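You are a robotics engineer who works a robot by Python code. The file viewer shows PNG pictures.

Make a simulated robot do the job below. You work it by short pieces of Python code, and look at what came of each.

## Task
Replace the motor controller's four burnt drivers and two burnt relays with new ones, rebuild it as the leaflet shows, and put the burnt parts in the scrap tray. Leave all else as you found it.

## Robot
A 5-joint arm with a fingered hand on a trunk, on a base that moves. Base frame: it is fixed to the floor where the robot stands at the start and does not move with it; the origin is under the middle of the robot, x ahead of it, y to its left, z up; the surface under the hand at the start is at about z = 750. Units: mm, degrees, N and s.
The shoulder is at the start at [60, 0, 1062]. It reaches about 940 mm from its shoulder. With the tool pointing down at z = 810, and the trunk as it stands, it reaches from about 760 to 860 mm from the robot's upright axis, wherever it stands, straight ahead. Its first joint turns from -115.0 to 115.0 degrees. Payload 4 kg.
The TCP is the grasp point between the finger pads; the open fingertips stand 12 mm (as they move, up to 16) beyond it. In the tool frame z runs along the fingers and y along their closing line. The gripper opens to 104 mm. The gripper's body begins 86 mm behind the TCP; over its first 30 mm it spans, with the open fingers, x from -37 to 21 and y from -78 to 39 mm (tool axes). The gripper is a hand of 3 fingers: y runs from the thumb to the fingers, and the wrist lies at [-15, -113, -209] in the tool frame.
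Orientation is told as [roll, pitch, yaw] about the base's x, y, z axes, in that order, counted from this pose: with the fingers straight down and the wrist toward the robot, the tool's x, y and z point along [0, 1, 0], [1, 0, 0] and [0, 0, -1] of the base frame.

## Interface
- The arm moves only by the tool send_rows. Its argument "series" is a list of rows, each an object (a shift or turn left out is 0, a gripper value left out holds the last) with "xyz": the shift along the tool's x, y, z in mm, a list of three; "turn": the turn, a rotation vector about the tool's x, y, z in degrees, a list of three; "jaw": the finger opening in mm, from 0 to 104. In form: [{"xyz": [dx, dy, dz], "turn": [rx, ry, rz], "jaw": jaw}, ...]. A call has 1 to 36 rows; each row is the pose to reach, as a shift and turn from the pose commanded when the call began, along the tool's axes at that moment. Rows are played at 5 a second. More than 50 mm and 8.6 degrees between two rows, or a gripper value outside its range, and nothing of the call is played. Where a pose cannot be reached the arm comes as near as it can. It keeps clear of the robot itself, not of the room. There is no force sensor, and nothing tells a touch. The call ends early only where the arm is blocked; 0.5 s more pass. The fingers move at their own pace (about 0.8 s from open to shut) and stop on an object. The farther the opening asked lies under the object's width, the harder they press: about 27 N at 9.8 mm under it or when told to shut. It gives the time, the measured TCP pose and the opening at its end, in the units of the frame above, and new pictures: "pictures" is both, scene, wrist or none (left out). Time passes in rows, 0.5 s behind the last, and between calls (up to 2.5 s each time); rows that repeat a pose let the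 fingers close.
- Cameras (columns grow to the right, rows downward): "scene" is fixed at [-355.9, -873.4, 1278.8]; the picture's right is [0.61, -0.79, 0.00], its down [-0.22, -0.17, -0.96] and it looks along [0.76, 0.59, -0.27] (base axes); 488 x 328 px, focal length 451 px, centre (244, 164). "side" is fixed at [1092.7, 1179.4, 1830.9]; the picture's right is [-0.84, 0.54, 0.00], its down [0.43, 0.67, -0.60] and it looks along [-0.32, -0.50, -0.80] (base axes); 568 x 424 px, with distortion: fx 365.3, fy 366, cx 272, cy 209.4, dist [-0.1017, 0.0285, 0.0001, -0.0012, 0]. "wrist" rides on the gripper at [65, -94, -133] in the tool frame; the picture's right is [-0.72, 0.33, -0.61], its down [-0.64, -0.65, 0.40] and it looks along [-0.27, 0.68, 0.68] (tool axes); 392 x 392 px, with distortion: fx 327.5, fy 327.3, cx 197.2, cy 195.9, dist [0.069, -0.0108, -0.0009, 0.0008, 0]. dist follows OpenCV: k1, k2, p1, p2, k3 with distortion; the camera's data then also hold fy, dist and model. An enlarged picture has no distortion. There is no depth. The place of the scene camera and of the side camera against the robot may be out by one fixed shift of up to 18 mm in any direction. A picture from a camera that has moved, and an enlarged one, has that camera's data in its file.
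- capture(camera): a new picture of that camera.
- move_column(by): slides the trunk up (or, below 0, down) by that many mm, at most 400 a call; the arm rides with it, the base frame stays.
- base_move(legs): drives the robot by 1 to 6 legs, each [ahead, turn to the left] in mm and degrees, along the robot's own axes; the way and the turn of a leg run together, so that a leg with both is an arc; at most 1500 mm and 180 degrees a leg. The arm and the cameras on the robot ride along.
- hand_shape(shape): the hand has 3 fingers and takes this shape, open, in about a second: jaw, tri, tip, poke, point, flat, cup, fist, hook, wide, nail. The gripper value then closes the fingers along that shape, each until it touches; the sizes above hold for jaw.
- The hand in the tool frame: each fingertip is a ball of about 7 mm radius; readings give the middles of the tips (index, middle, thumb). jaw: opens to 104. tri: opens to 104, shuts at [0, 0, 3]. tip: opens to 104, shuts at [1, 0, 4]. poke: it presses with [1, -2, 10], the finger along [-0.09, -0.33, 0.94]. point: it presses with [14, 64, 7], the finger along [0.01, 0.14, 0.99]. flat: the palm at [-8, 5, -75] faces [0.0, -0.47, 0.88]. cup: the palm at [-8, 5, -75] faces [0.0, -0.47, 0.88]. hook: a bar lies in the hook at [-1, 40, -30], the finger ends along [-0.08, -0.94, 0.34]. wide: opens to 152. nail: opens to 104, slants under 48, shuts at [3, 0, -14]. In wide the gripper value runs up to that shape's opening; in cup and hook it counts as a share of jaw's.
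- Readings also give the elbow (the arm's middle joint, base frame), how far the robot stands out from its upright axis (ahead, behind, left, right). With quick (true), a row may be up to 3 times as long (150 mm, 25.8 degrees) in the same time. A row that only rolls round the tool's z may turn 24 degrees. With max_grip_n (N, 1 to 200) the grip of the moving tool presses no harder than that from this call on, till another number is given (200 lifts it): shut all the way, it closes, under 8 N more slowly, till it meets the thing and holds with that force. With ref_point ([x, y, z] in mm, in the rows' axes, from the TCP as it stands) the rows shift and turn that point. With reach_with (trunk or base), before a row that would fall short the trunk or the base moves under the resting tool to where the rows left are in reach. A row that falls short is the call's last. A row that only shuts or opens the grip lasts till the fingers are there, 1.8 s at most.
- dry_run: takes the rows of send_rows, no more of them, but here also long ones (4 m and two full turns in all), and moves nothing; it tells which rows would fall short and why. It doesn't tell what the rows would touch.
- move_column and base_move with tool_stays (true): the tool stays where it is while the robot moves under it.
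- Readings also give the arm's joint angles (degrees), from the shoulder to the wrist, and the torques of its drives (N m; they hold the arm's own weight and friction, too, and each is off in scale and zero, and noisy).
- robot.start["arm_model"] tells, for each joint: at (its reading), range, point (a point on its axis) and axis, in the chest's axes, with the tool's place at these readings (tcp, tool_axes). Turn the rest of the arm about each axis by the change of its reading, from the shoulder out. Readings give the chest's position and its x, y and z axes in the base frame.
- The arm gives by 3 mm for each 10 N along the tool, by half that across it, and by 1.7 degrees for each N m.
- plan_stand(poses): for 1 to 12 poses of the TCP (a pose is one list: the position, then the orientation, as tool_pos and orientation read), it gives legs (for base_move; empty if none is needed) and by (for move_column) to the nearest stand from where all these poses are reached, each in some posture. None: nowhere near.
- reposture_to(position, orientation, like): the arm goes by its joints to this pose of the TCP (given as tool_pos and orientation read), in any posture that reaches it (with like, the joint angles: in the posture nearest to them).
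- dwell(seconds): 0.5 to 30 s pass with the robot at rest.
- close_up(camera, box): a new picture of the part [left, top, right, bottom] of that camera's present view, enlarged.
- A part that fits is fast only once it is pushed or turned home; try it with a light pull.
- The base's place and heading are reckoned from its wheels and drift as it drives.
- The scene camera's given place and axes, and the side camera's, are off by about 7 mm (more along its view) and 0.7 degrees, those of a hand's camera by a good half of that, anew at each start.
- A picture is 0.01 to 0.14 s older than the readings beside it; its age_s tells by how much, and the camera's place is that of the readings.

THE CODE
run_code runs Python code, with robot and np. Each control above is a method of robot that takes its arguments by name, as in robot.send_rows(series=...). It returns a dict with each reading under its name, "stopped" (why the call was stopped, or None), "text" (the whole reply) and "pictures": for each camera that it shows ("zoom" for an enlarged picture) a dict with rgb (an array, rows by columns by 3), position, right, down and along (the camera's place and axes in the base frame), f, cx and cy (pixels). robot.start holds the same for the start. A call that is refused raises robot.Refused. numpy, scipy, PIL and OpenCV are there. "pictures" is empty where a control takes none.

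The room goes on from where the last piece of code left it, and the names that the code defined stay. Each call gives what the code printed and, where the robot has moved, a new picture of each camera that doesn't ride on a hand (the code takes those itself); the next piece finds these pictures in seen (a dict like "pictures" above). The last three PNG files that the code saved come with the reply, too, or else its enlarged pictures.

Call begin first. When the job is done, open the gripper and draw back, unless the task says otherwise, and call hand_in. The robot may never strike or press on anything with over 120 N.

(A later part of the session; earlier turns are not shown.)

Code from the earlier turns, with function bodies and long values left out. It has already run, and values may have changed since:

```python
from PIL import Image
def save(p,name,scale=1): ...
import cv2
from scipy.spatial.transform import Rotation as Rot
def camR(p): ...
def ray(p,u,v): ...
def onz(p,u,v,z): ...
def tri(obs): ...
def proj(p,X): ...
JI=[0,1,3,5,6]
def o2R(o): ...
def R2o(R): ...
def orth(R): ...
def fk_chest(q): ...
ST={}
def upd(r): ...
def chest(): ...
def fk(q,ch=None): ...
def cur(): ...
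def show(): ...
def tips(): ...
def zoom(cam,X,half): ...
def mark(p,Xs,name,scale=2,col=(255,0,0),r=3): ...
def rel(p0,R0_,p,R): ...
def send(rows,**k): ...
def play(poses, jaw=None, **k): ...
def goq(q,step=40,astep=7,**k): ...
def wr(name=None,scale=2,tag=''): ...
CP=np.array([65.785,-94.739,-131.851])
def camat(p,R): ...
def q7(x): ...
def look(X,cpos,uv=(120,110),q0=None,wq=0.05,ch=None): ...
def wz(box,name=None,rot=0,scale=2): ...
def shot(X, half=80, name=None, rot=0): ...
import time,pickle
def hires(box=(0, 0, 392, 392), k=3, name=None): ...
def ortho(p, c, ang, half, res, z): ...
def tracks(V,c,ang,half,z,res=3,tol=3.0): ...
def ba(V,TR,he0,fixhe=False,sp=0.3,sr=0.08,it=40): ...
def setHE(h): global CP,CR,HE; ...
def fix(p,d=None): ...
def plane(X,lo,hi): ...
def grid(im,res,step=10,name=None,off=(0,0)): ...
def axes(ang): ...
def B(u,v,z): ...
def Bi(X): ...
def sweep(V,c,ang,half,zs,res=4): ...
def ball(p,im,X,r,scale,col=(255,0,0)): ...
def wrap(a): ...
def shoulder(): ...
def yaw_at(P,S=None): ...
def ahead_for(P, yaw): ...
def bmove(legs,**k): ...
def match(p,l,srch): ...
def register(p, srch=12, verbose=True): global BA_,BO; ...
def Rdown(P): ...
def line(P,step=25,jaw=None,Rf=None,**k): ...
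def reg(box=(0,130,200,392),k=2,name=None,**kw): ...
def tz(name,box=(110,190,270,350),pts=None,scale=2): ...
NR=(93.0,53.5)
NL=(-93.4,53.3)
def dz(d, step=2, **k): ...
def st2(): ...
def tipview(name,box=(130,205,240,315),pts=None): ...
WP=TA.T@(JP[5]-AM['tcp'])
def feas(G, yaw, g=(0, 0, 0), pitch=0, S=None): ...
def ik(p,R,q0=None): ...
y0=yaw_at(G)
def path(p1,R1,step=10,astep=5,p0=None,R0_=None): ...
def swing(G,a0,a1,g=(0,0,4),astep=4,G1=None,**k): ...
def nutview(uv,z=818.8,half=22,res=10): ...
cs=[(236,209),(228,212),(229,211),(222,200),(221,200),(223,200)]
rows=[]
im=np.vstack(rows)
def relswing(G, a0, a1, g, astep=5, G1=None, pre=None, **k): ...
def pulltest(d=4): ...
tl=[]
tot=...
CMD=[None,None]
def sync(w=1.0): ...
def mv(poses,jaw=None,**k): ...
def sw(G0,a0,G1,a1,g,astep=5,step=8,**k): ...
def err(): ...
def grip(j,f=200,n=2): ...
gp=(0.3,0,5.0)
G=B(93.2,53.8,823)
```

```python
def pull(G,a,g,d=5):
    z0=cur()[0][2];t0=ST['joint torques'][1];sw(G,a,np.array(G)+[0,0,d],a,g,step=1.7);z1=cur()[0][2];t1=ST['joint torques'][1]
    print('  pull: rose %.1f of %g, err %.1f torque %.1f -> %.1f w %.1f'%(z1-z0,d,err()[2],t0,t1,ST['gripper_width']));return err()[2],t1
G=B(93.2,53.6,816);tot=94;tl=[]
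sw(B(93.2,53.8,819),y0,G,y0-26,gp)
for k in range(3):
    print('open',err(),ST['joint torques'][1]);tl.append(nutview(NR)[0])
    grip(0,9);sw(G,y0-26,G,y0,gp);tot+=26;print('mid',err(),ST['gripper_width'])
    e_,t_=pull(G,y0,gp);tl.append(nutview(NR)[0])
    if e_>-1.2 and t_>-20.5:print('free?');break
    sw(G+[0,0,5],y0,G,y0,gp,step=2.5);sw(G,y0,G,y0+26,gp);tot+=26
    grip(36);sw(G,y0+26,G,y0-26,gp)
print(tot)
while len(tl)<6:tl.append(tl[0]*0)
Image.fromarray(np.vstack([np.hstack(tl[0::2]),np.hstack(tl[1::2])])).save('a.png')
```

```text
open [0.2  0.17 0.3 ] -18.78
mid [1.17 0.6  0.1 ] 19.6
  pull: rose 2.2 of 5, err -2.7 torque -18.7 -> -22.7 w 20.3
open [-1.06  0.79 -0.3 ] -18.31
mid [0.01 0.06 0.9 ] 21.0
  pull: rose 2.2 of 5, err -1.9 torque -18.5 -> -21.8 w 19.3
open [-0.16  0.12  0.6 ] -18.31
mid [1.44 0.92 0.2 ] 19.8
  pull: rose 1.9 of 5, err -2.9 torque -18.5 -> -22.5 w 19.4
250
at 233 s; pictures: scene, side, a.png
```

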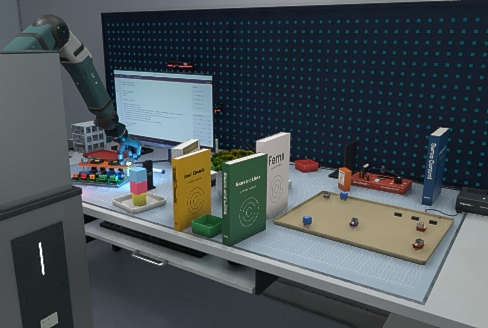

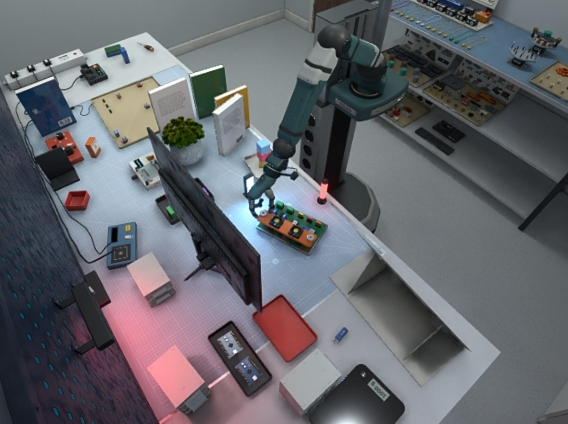

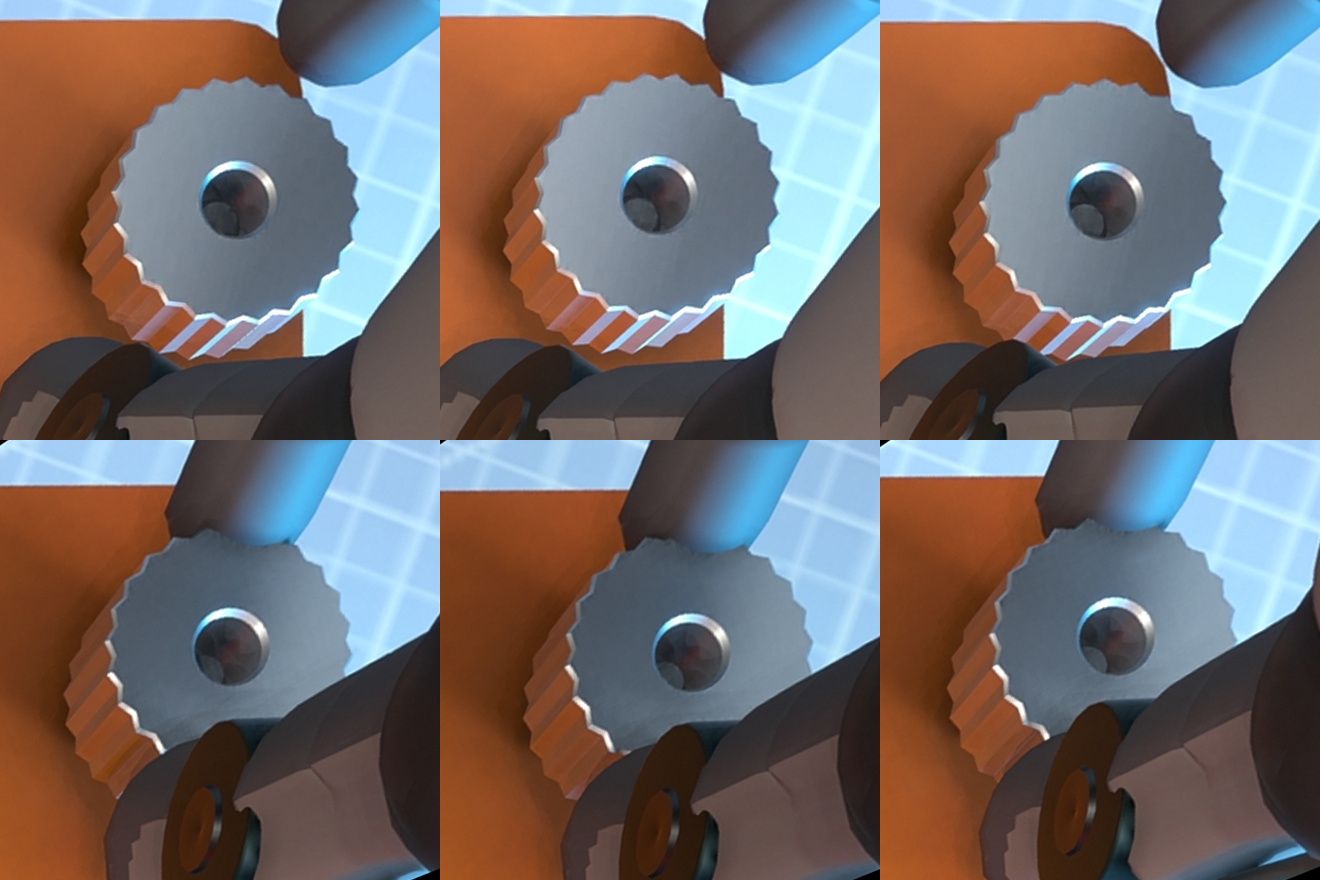

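```python
sw(G,y0-26,G+[0,0,25],y0,gp);upd(robot.hand_shape(shape='tri'));grip(40);sync(.5)
gp=(0,1.0,5.0);G=B(93.2,53.6,815.5);sw(G+[0,0,25],y0,G,y0,gp);print(err())
def sc(box=[100,150,160,190]): return robot.close_up(camera='scene',box=box)['pictures']['zoom']['rgb']
grip(26);grip(0,14);print(err(),ST['gripper_width'],ST['joint torques'])
tl=[nutview(NR)[0]];sl=[sc()];zc=0
for d in (6,8,10,12):
    sw(G+[0,0,zc],y0,G+[0,0,d],y0,gp,step=1);zc=d
    print(d,err(),ST['gripper_width'],np.array(ST['joint torques'])[JI]);tl.append(nutview(NR)[0]);sl.append(sc())
    if err()[2]>-1.5:break
Image.fromarray(np.hstack(tl)).resize((len(tl)*320,320)).save('a.png')
Image.fromarray(np.vstack([np.hstack([sl[0],sl[-1]]),np.hstack([cv2.absdiff(sl[0],sl[-2]),cv2.absdiff(sl[0],sl[-1])])])).save('b.png')
```

```text
[ 1.45  0.52 -0.7 ]
[-0.38 -0.48 -0.6 ] 22.9 [1.3, -19.0, -0.33, -6.52, 0.04, -0.9, -0.28]
6 [-0.39  0.19 -4.7 ] 20.7 [  1.56 -24.37  -9.03  -1.57  -0.15]
8 [0.33 0.29 2.4 ] 18.9 [  1.01 -18.18  -5.39  -0.62  -0.27]
at 243 s; pictures: scene, side, a.png, b.png
```

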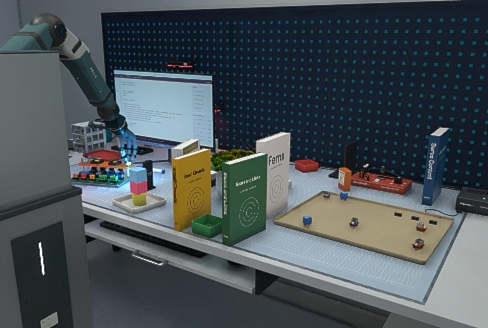

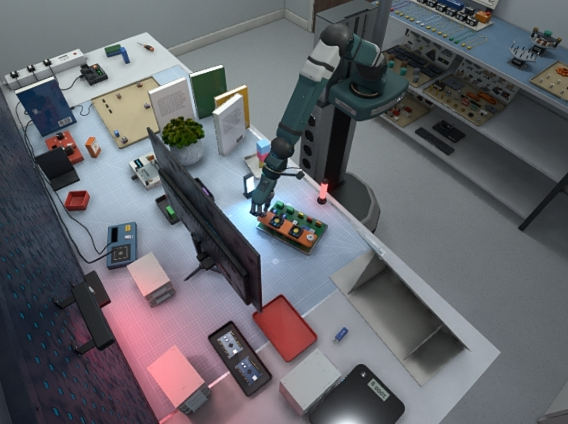

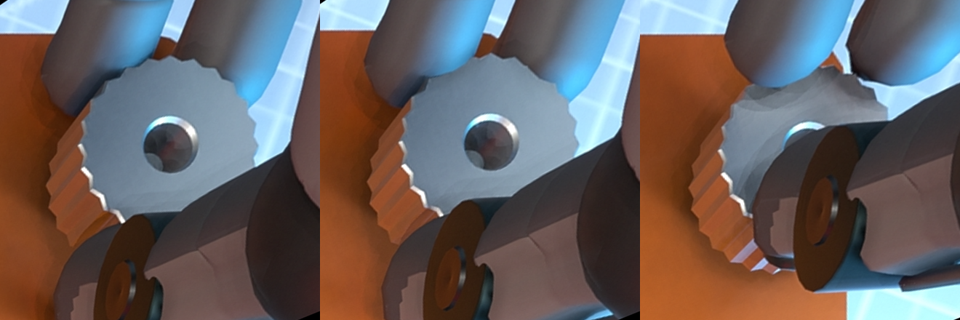

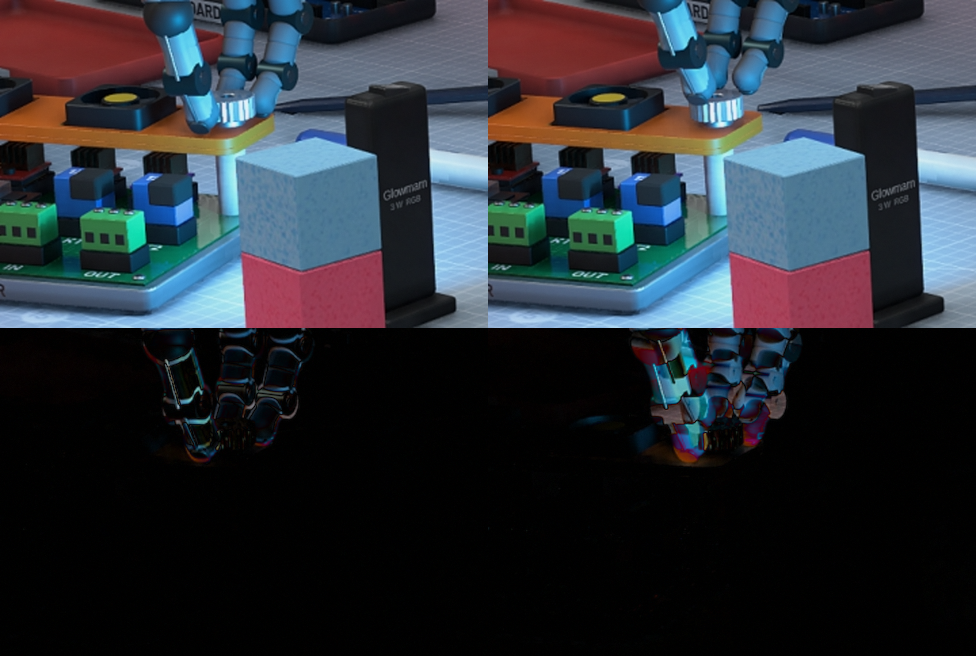

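```python
grip(40);sw(G+[0,0,zc],y0,G+[0,0,25],y0,gp);upd(robot.hand_shape(shape='tip'));grip(36);sync(.5)
gp=(0.3,0,5.0);G=B(93.2,53.6,815.5);sw(G+[0,0,25],y0,G,y0-28,gp)
tl=[];s0=sc([120,158,141,172])
for k in range(12):
    if k%4==0: tl.append(nutview(NR)[0]);print(k,'open',err(),ST['joint torques'][1])
    grip(0,9,1);sw(G,y0-28,G,y0+28,gp,astep=6);tot+=56
    grip(36,n=1);sw(G,y0+28,G,y0-28,gp,astep=6)
tl.append(nutview(NR)[0]);s1=sc([120,158,141,172]);print(tot)
Image.fromarray(np.hstack(tl)).save('a.png');Image.fromarray(np.hstack([s0,s1,cv2.absdiff(s0,s1)])).save('b.png')
```

```text
0 open [ 0.89 -1.51 -0.63] -18.32
4 open [ 0.84 -0.93  1.57] -17.74
8 open [ 1.21 -1.78  1.77] -17.75
922
at 343 s; pictures: scene, side, a.png, b.png
```

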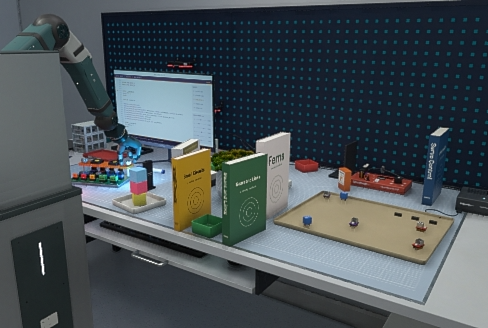

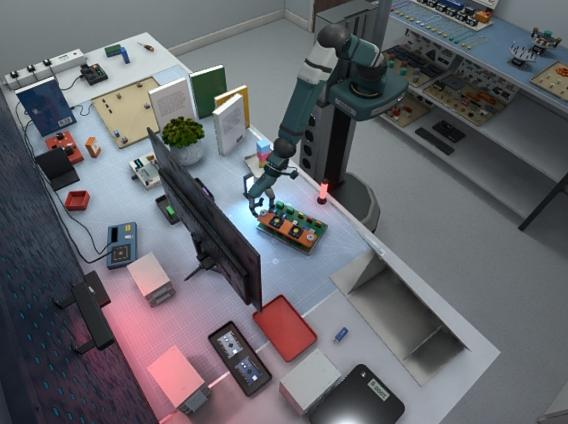

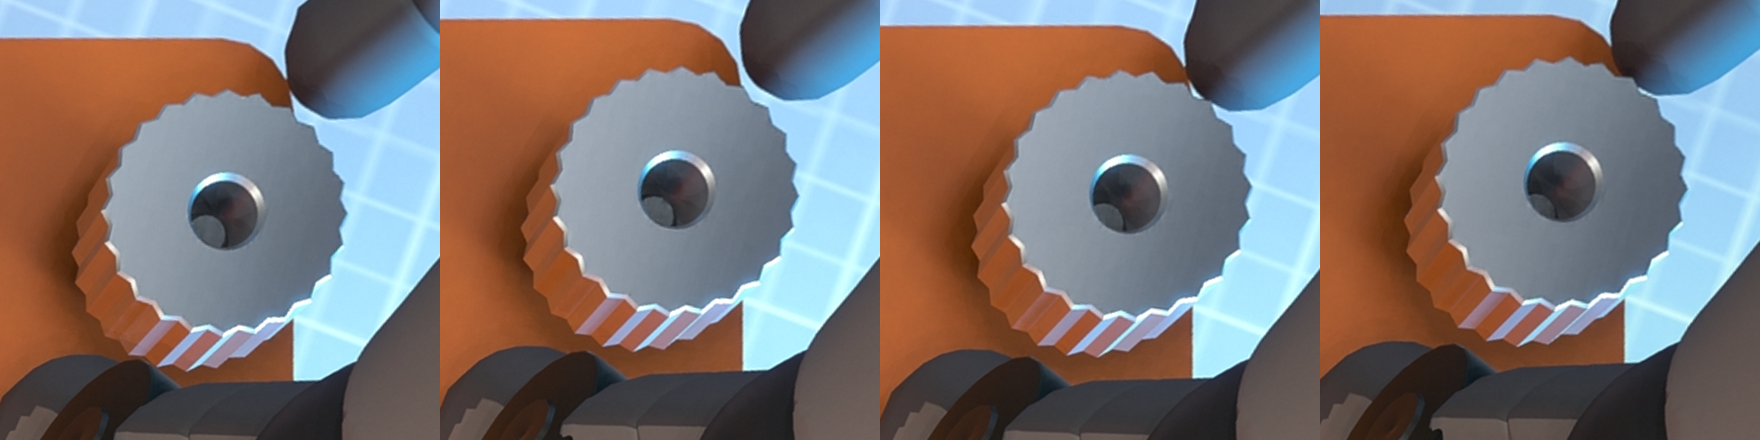

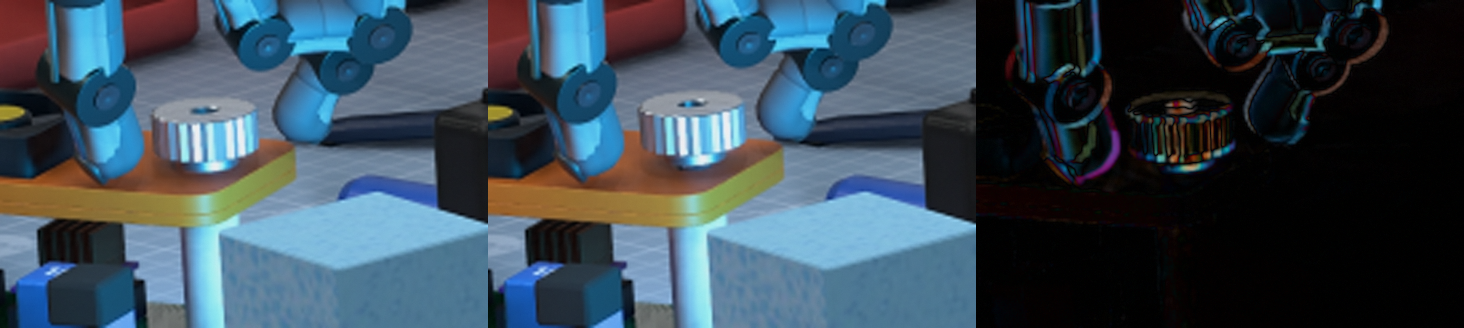

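```python
SB=[120,158,141,172]
def rise(a,b,box=(175,88,240,120)):
    x0,y0_,x1,y1=box;t=a[y0_:y1,x0:x1];c=cv2.matchTemplate(b[max(y0_-70,0):y1+20,x0-10:x1+10],t,cv2.TM_CCOEFF_NORMED);_,m,_,(x,y)=cv2.minMaxLoc(c);return x-10,y+max(y0_-70,0)-y0_,round(m,2)
sl=[s1];Gz=816.5
for k in range(3):
    G=B(93.2,53.6,Gz);sw(G,y0-28,G,y0-28,gp)
    grip(0,12,1);sw(G,y0-28,G+[0,0,3.5],y0-28,gp,step=1.5);print(k,err(),ST['joint torques'][1])
    sw(G+[0,0,3.5],y0-28,G+[0,0,4.5],y0+10,gp,astep=4);print(k,err(),ST['joint torques'][1],ST['gripper_width'])
    grip(36,n=1);sw(G+[0,0,4.5],y0+10,G,y0-28,gp,astep=6)
    sl.append(sc(SB));print(rise(s0,sl[-1]))
Image.fromarray(np.vstack([np.hstack(sl[:2]),np.hstack(sl[2:])])).save('a.png')
```

```text
0 [ 0.04 -0.53 -1.83] -22.17
0 [ 2.2  -1.08 -0.6 ] -21.97 19.7
(-1, -7, 0.92)
1 [ 1.38 -0.53 -1.23] -20.89
1 [ 1.84 -0.91 -1.1 ] -21.64 19.6
(-1, -7, 0.94)
2 [-0.11  0.31 -0.33] -21.14
2 [ 0.54  0.07 -0.1 ] -21.46 16.7
(0, -8, 0.95)
at 368 s; pictures: scene, side, a.png
```

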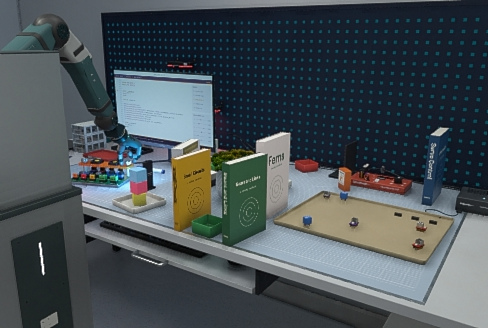

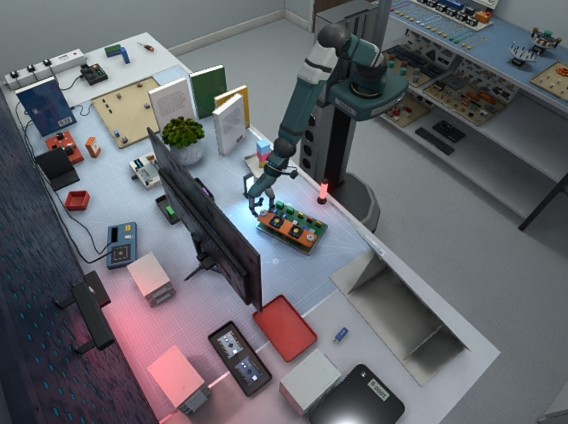

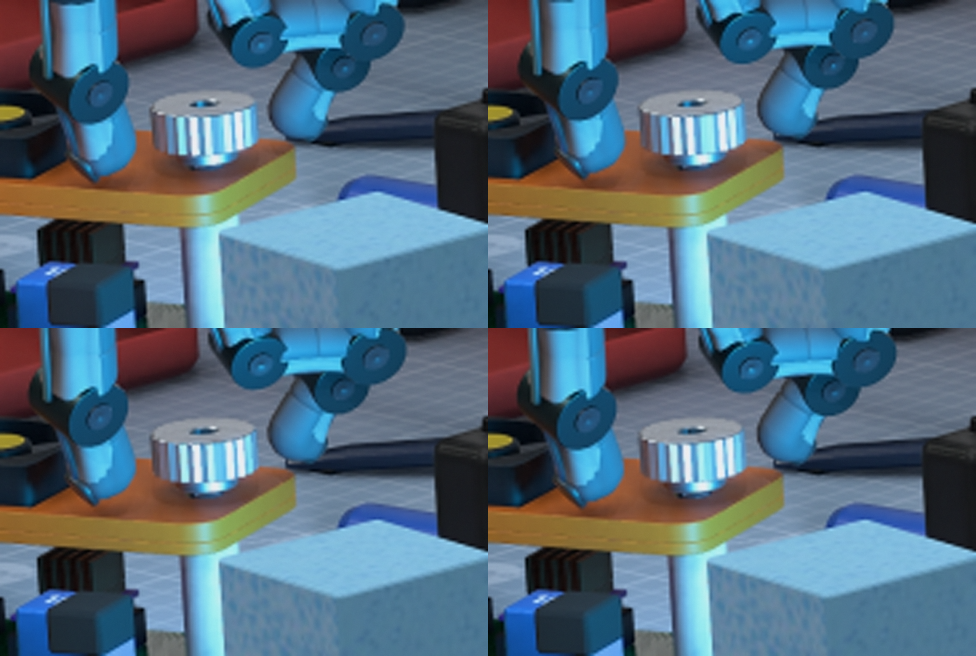

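```python
def unscrew(uv,y0,n,rise0,sbox,ref,rbox,ppm,A=29,tq0=-18.5):
    global tot
    ri=rise0
    for k in range(n):
        G=B(*uv,815.3+ri);mv(path(*feas(G,y0-A,gp)[:2],p0=CMD[0],R0_=CMD[1]))
        grip(0,10,1);sw(G,y0-A,G+[0,0,1.5],y0+A,gp,astep=5.6);tot+=2*A
        t0=ST['joint torques'][1];mv([feas(G+[0,0,4.5],y0+A,gp)[:2]]);t1=ST['joint torques'][1];e=err()
        if t1>tq0-1.6:
            print('maybe free',k,t0,t1,e,ST['gripper_width']);return True,G
        mv([feas(G+[0,0,1],y0+A,gp)[:2]]);grip(36,n=1);sw(G+[0,0,1],y0+A,G,y0-A,gp,astep=5.6)
        s=sc(sbox);r_=rise(ref,s,rbox);ri=-r_[1]/ppm if r_[2]>.75 else ri
        print(k,tot,'tq',t0,t1,'rise %.1f'%ri,r_,e)
    return False,G
t0_=time.time();tot+=114
fr,G=unscrew((93.2,53.6),y0,10,1.8,SB,s0,(175,88,240,120),4.3);print(time.time()-t0_)
Image.fromarray(sc(SB)).resize((976,656)).save('a.png')
```

```text
0 1094 tq -19.73 -22.06 rise 1.9 (-1, -8, 0.96) [ 2.15 -1.03 -0.14]
1 1152 tq -20.05 -21.28 rise 2.1 (-1, -9, 0.94) [ 1.61 -0.76 -0.8 ]
2 1210 tq -19.6 -21.85 rise 2.3 (-1, -10, 0.92) [ 1.26 -1.26 -1.23]
maybe free 3 -18.67 -19.95 [ 1.3   0.18 -0.96] 17.4
79.76066422462463
at 404 s; pictures: scene, side, a.png
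```

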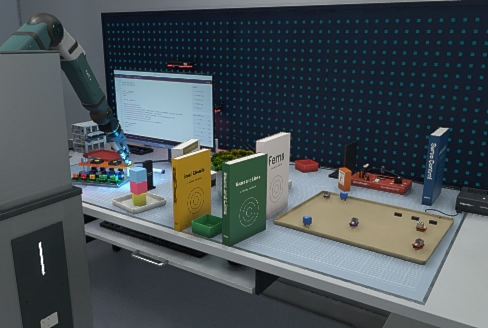

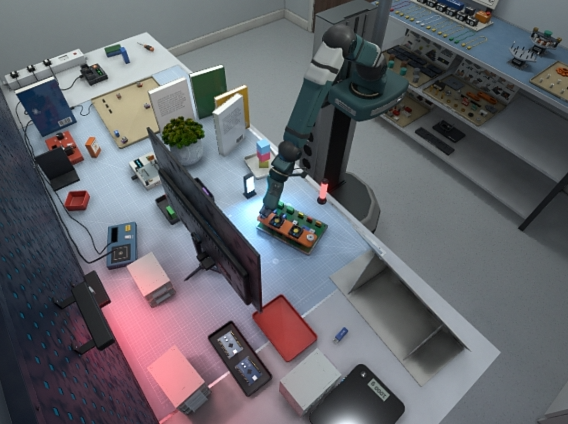

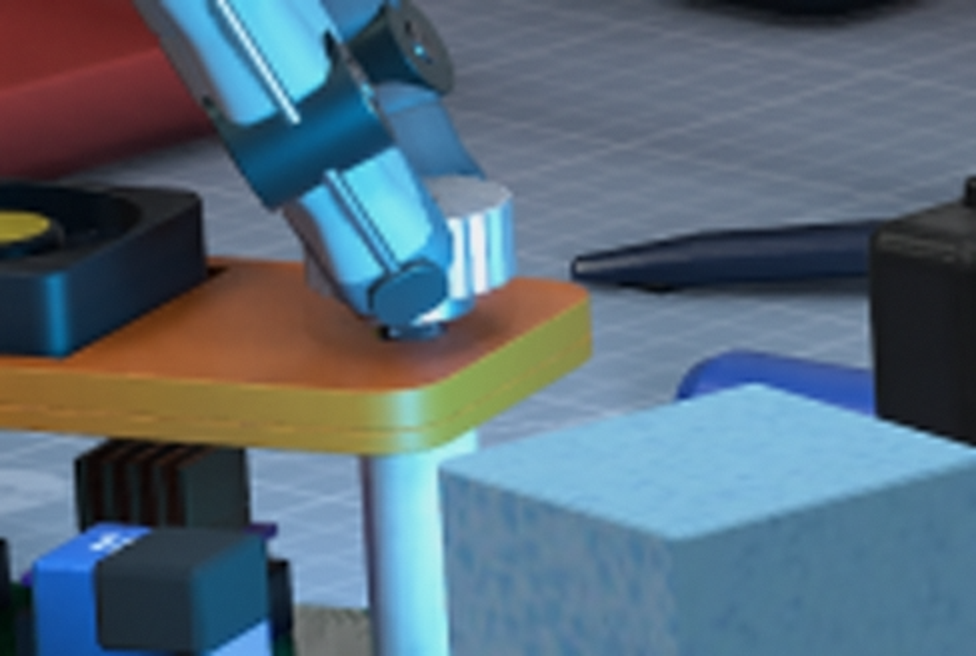

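```python
a=sc(SB);A=29
mv([feas(G+[0,0,7],y0+A,gp)[:2]]);print(err(),ST['joint torques'],ST['gripper_width']);b=sc(SB)
Image.fromarray(np.hstack([a,b,cv2.absdiff(a,b)])).save('a.png')
```

```text
[ 0.85 -0.27 -2.26] [-0.64, -21.72, -0.45, -5.55, 0.04, -0.57, -0.24] 16.9
at 404 s; pictures: scene, side, a.png
```

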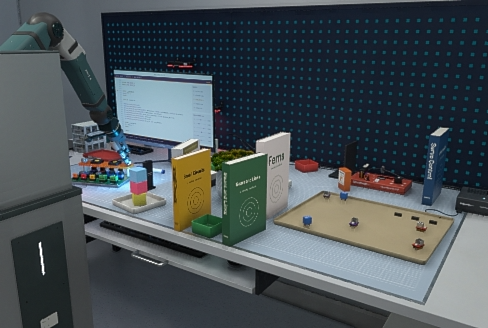

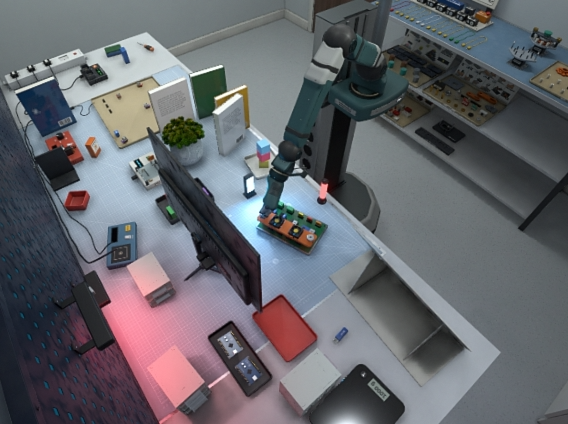

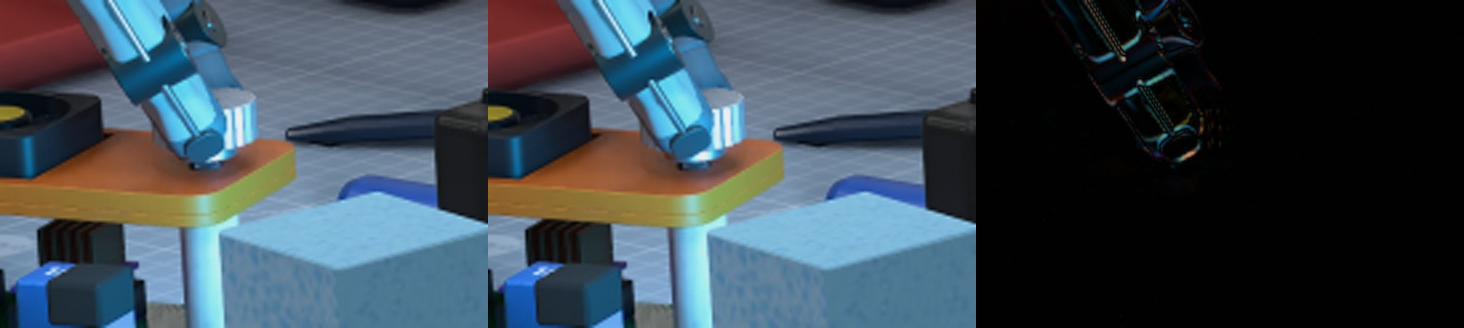

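```python
def unscrew(uv,y0,n,rise0,sbox,ref,rbox,ppm,A=29,tq0=-18.5,test=True):
    global tot
    ri=rise0
    for k in range(n):
        G=B(*uv,815.0+ri);mv(path(*feas(G,y0-A,gp)[:2],p0=CMD[0],R0_=CMD[1]))
        grip(0,10,1);sw(G,y0-A,G+[0,0,2],y0+A,gp,astep=5.6);tot+=2*A
        t0=ST['joint torques'][1];t1=t0;e=err()
        if test:
            for d in (5,7.5):
                if t1>tq0-2.0: mv([feas(G+[0,0,d],y0+A,gp)[:2]]);t1=ST['joint torques'][1];e=err()
            if t1>tq0-2.0:
                print('maybe free',k,t0,t1,e,ST['gripper_width']);return True,G,ri
            mv([feas(G+[0,0,1.5],y0+A,gp)[:2]])
        grip(36,n=1);sw(G+[0,0,1.5],y0+A,G,y0-A,gp,astep=5.6)
        s=sc(sbox);r_=rise(ref,s,rbox);ri=-r_[1]/ppm if r_[2]>.75 else ri
        print(k,tot,'tq',t0,t1,'rise %.1f'%ri,r_,e)
        if abs(r_[0])>4 or r_[2]<.75: print('odd');break
    return False,G,ri
mv([feas(G+[0,0,1.5],y0+A,gp)[:2]]);grip(36,n=1);sw(G+[0,0,1.5],y0+A,G,y0-A,gp,astep=5.6)
t0_=time.time()
fr,G,ri=unscrew((93.0,53.8),y0,14,2.5,SB,s0,(175,88,240,120),4.3);print(time.time()-t0_)
Image.fromarray(sc(SB)).resize((976,656)).save('a.png')
```

```text
0 1326 tq -19.29 -20.93 rise 2.6 (-1, -11, 0.97) [ 0.21 -1.96 -1.44]
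1 1384 tq -19.05 -21.47 rise 2.8 (-1, -12, 0.93) [ 0.25 -0.75 -2.09]
2 1442 tq -18.48 -20.79 rise 2.8 (-1, -12, 0.94) [-0.2  -0.97 -0.63]
3 1500 tq -18.43 -20.63 rise 3.0 (-1, -13, 0.96) [ 1.09 -0.38  0.17]
4 1558 tq -19.17 -21.27 rise 3.0 (-1, -13, 0.96) [ 1.45 -0.78 -1.36]
maybe free 5 -18.45 -17.9 [ 2.1  -2.66  3.14] 21.7
118.30401659011841
at 462 s; pictures: scene, side, a.png
```

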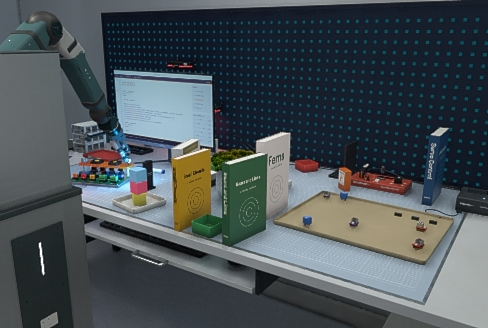

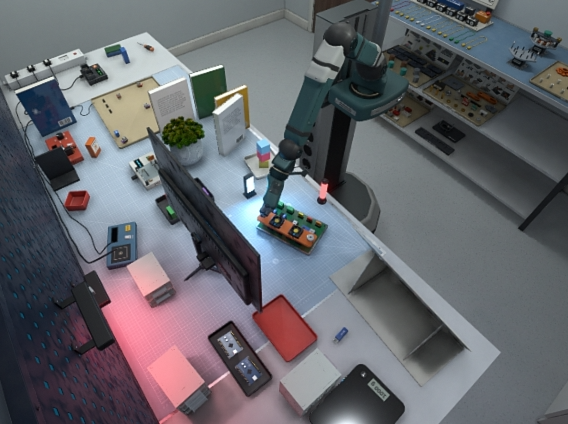

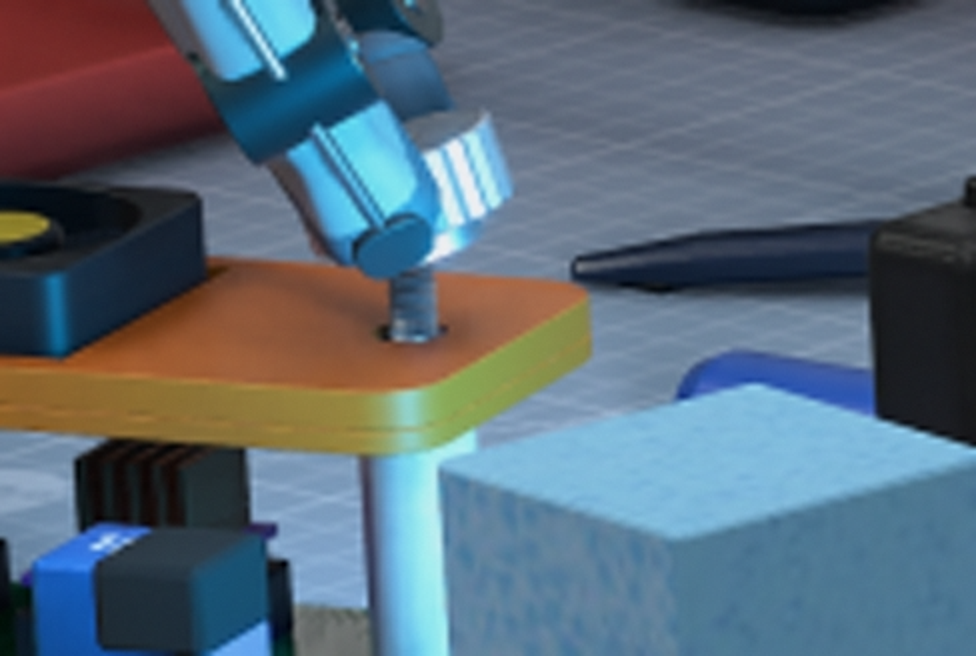

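```python
print(tot,ri)
sw(G+[0,0,7.5],y0+A,G+[0,0,25],y0+A,gp,step=5)
tl=[sc(SB)]
sw(G+[0,0,25],y0+A,G+[0,0,25],y0+5,gp);print(err(),ST['gripper_width'],ST['fingertips'])
tl.append(sc([120,152,141,166]))
Image.fromarray(np.hstack(tl)).save('a.png');z=tipview('b.png')
```

```text
1616 3.0232558139534884
[-1.19 -0.69  1.77] 21.7 [[0.6, 15.4, 3.8], [-7.7, -3.1, -58.0], [0.9, -18.4, 1.9]]
at 465 s; pictures: scene, side, a.png, b.png
```

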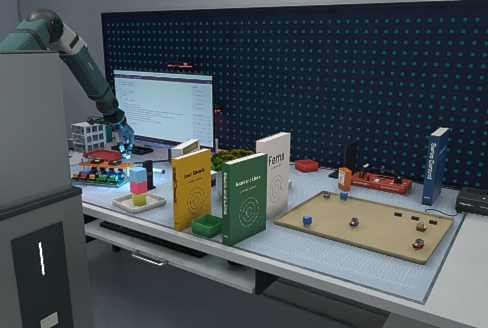

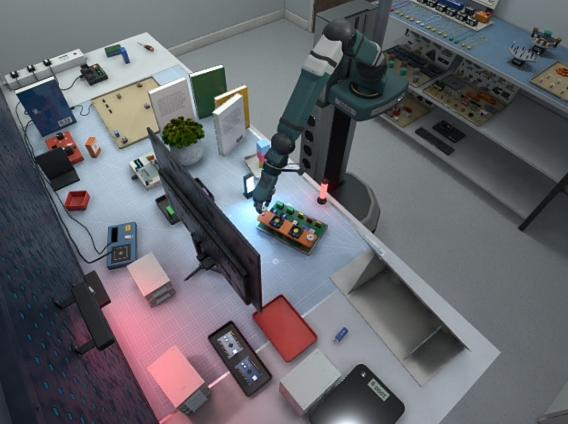

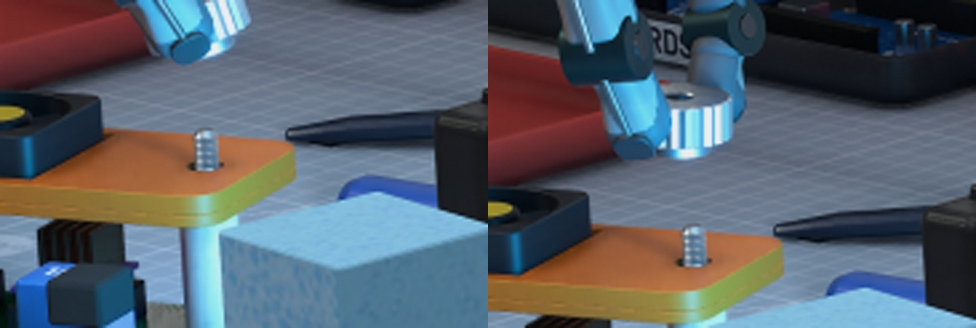

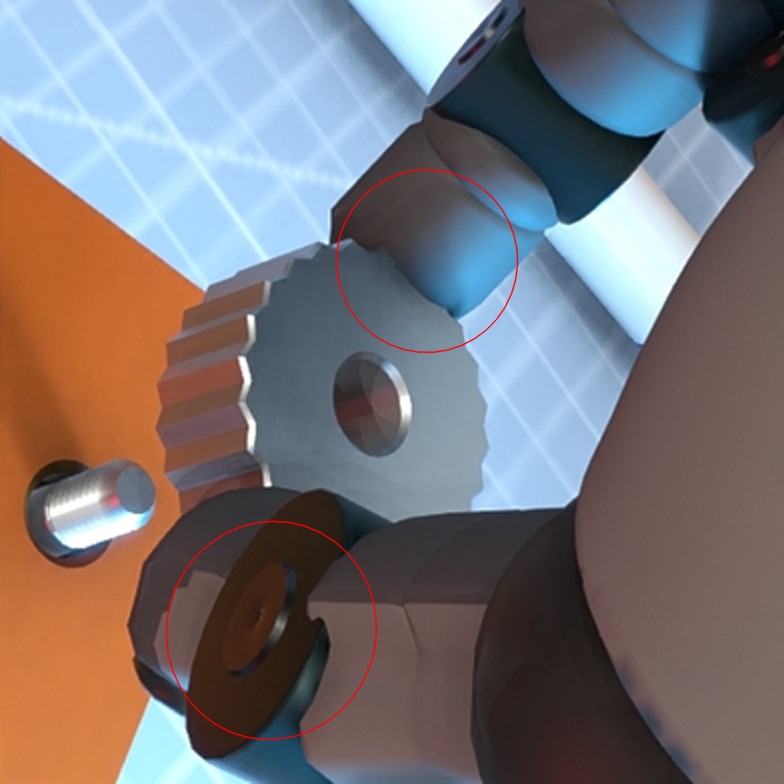

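```python
def in_tool(z,u,v,axis,val):
    o,w=ray(z,u,v);P,R=z['tool'];o=R.T@(o-P);w=R.T@w;return o+w*(val-o[axis])/w[axis]
print(in_tool(z,372/2,404/2,0,0.7),in_tool(z,372/2,404/2,1,-1.5))
sync(.6)
def tq(): return np.array(ST['joint torques'])[[1,3,5]]
def carry(G1,dyaw,g,step=20,**k):
    # straight move of tool point g, keeping the lean (yaw relative to the arm's plane) blended to dyaw
    G0=CMD[0]+CMD[1]@np.array(g);a0=np.degrees(np.arctan2(CMD[1][1,1],CMD[1][0,1]));d0=wrap(a0-yaw_at(G0));G1=np.array(G1,float)
    n=int(max(1,np.ceil(max(np.linalg.norm(G1-G0)/step,abs(dyaw-d0)/5,abs(wrap(yaw_at(G1)-yaw_at(G0)))/4))))
    ps=[]
    for t in np.linspace(0,1,n+1)[1:]:
        G_=G0+(G1-G0)*t;ps.append(feas(G_,yaw_at(G_)+d0+(dyaw-d0)*t,g)[:2])
    return mv(ps,**k)
PK1=(148,55)
carry(B(*PK1,840),5,gp);carry(B(*PK1,766),5,gp,12);print(err(),tq())
for zz in (762,760,758.5,757,755.5):
    carry(B(*PK1,zz),5,gp,2);print(zz,err(),tq())
    if zz==762:tb=tq()
    elif tq()[1]>tb[1]+.7:break
tipview('a.png');
```

```text
[0.7  0.67 2.02] [ 2.21 -1.5  -1.15]
[ 2.97 -0.31  0.99] [-19.56  -5.01  -0.61]
762 [ 2.21 -0.27 -0.11] [-19.56  -5.29  -0.6 ]
760 [ 2.84 -1.25  0.49] [-19.52  -5.48  -0.53]
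758.5 [ 1.59 -1.53  2.09] [-19.77  -5.14  -0.55]
757 [ 1.91 -1.57  0.99] [-18.31  -4.71  -0.43]
755.5 [ 1.91 -1.57  2.09] [-17.12  -4.13  -0.23]
at 471 s; pictures: scene, side, a.png
```

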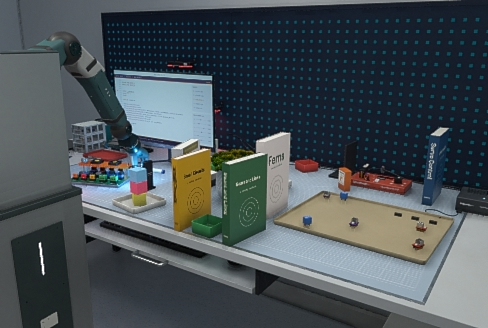

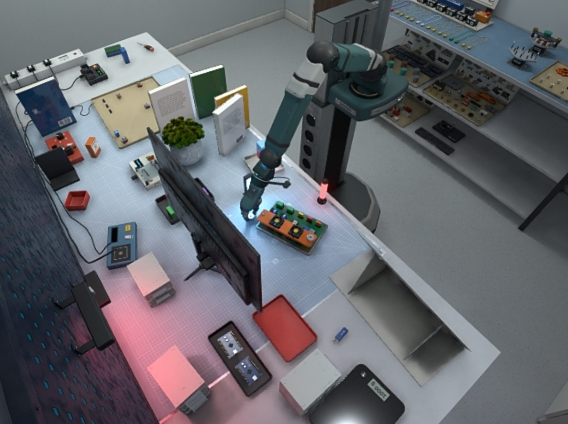

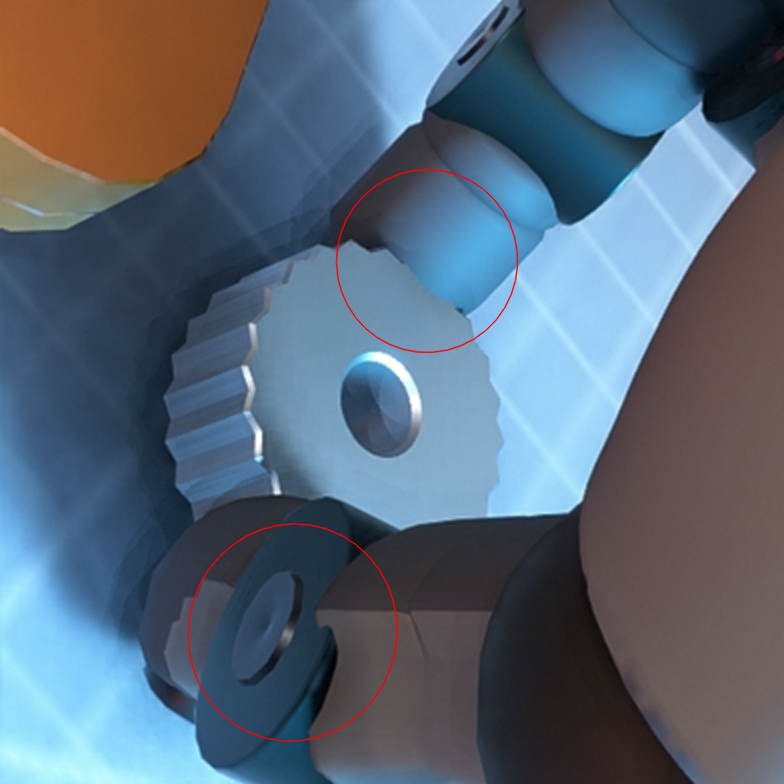

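```python
carry(B(*PK1,756.5),5,gp,2);grip(38);carry(B(*PK1,790),5,gp,8);carry(B(*PK1,850),0,gp,20);sync()
tipview('a.png',(60,170,240,350))
carry(B(-40,0,900),0,gp,25);sync();h=reg((0,100,260,392),2,'b.png')
```

```text
reg n=8 err med 0.02 max 0.08 BO [637.7  600.23] ang 26.28 dz/tilt [-1.16 -0.03 -0.03] TCP in board [-39.24   0.19 903.74] rel ori [ 0.06 -0.01  3.52]
at 477 s; pictures: scene, side, a.png, b.png
```

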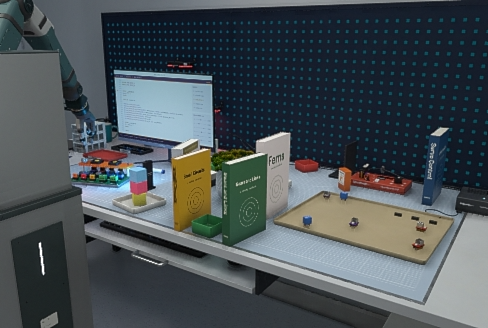

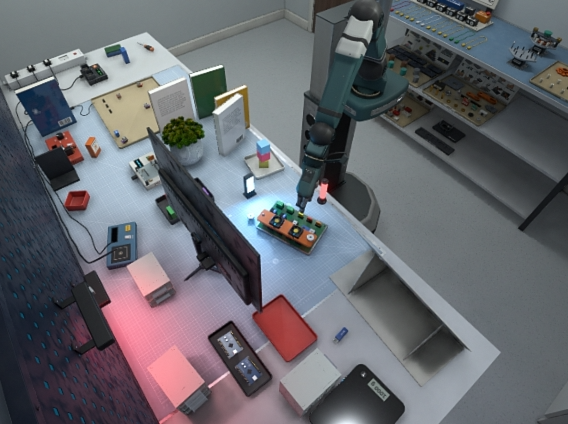

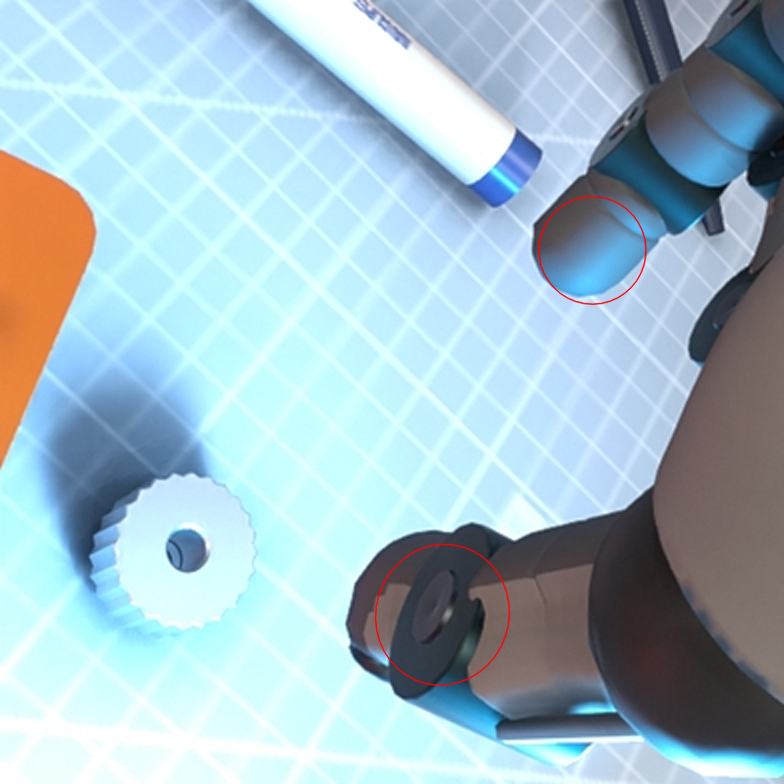

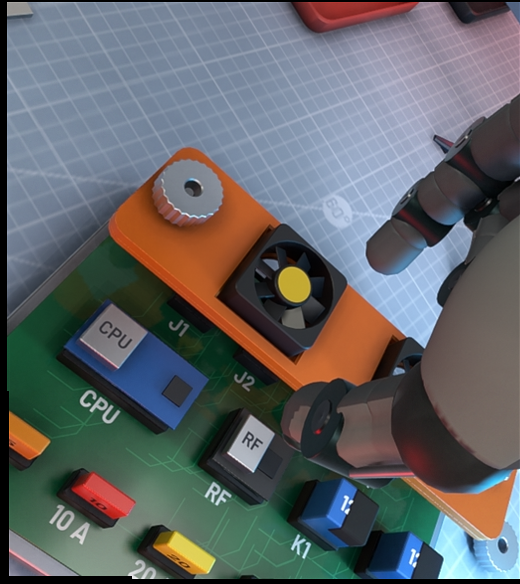

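```python
G=B(*NL,815.0);y0=yaw_at(G)
for d in(-29,0,29):
    p,R,ph=feas(G,y0+d,gp);print(d,ph,p+R@CP,p+R@WP)
print(onz(fix(h),188,188,819)-B(*NL,819))
grip(36);carry(G+[0,0,35],0,gp);sync(.7);carry(G+[0,0,20],-29,gp);sync(.5);carry(G,-29,gp,5);print(err(),tq())
SBL=[70,150,97,168];sL=sc(SBL)
Image.fromarray(np.hstack([sL,cv2.resize(nutview(NL)[0],(328,328))])).save('a.png')
```

```text
-29 22.825238451747886 [553.61 705.11 965.02] [ 540.42  599.91 1006.46]
0 -0.021209821603590442 [533.49 709.18 950.88] [ 559.27  630.74 1029.24]
29 -22.408512191270773 [504.61 676.32 916.3 ] [ 533.14  636.23 1018.96]
[-1.53  0.3   0.  ]
[-1.22 -0.36 -0.59] [-17.95  -4.67  -0.55]
at 483 s; pictures: scene, side, a.png
```

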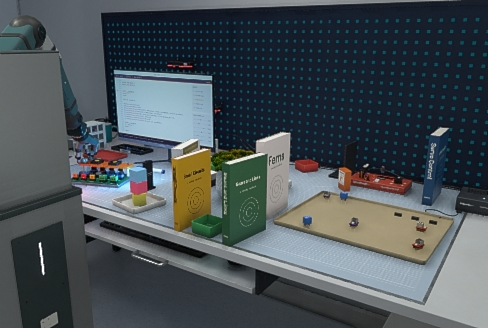

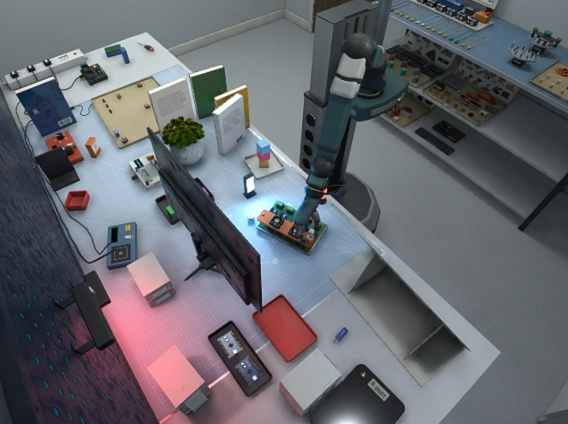

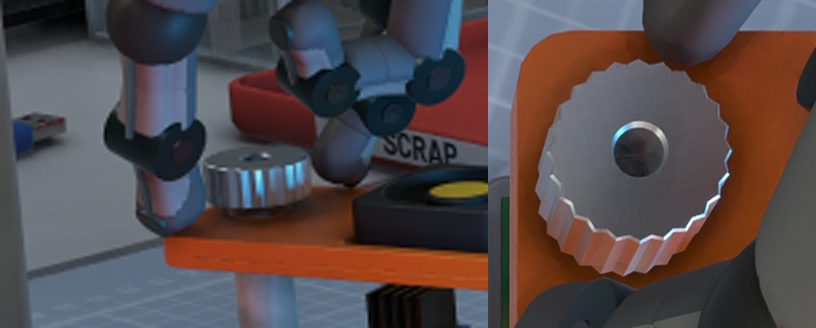

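```python
tot=0;UL=(-93.8,54.4);RBL=(225,145,295,172)
t0_=time.time()
fr,G,ri=unscrew(UL,y0,13,0,SBL,sL,RBL,4.37,tq0=-18.0,test=False);print(time.time()-t0_)
Image.fromarray(np.hstack([sc(SBL),cv2.resize(nutview(NL)[0],(328,328))])).save('a.png')
```

```text
0 58 tq -19.28 -19.28 rise 0.0 (1, 0, 0.97) [0.17 0.25 0.06]
1 116 tq -19.5 -19.5 rise 0.0 (1, 0, 0.97) [ 0.58  0.38 -0.14]
2 174 tq -17.2 -17.2 rise 0.0 (2, 0, 0.95) [ 0.13  0.61 -1.24]
3 232 tq -18.4 -18.4 rise 0.0 (2, 0, 0.94) [-0.54 -0.29 -0.64]
4 290 tq -19.12 -19.12 rise 0.0 (2, 0, 0.93) [ 1.97 -0.86  0.46]
5 348 tq -18.81 -18.81 rise 0.0 (3, 0, 0.88) [ 1.12 -0.32 -0.73]
6 406 tq -18.44 -18.44 rise 0.0 (4, 0, 0.86) [ 1.34  0.35 -1.43]
7 464 tq -18.57 -18.57 rise 0.0 (4, 0, 0.86) [ 0.76  0.3  -1.04]
8 522 tq -18.76 -18.76 rise 0.0 (5, 0, 0.8) [-1.24 -1.5   0.36]
odd
185.41266298294067
at 559 s; pictures: scene, side, a.png
```

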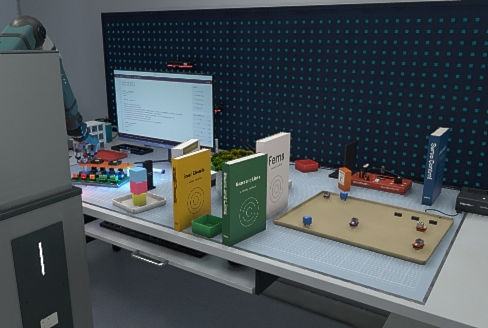

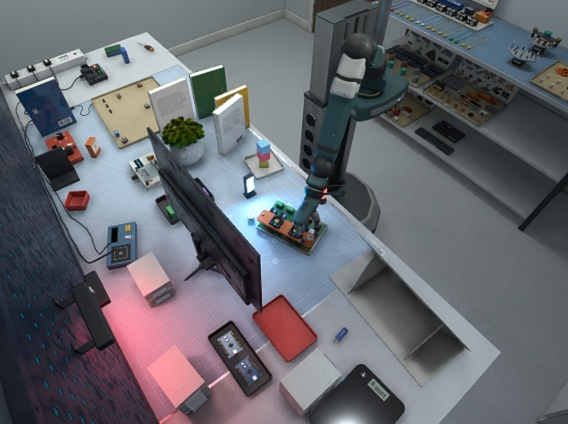

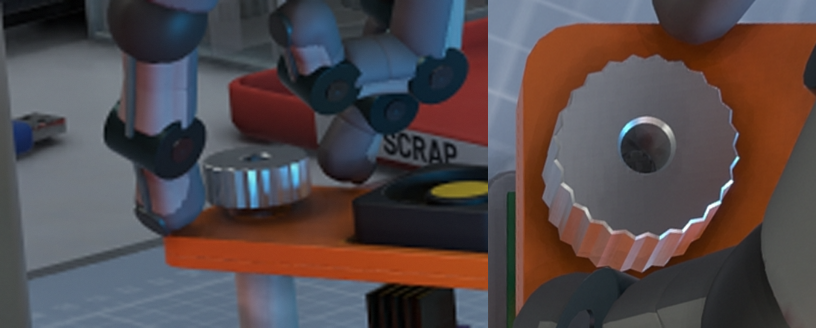

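```python
G=B(*UL,814.5);mv(path(*feas(G,y0-15,gp)[:2],p0=CMD[0],R0_=CMD[1]))
tl=[nutview(NL)[0]]
grip(0,22,2);print(err(),tq(),ST['gripper_width'],ST['fingertips']);tl.append(nutview(NL)[0])
for a in(-15,-10,-5,0):
    sw(G,y0+a,G,y0+a+5,gp,astep=2.5);print(err(),ST['joint torques'],ST['gripper_width']);tl.append(nutview(NL)[0])
Image.fromarray(np.vstack([np.hstack(tl[:3]),np.hstack(tl[3:])])).save('a.png')
```

```text
[ 1.81 -1.86  0.05] [-19.23  -7.27  -1.22] 26.4 [[1.3, 17.0, 3.1], [-7.6, -4.5, -56.8], [0.0, -22.9, 3.3]]
[ 1.63 -1.85 -0.22] [2.1, -20.42, -0.52, -7.63, 0.07, -1.21, -0.42] 26.1
[ 1.72 -2.36 -1.57] [0.46, -20.22, -0.25, -7.36, 0.04, -1.06, -0.42] 26.1
[ 0.59 -1.66 -0.1 ] [1.51, -20.7, -0.38, -8.21, 0.04, -1.4, -0.48] 25.7
[ 0.85 -1.48  0.19] [2.03, -20.78, -0.39, -8.04, 0.05, -1.27, -0.61] 25.7
at 566 s; pictures: scene, side, a.png
```

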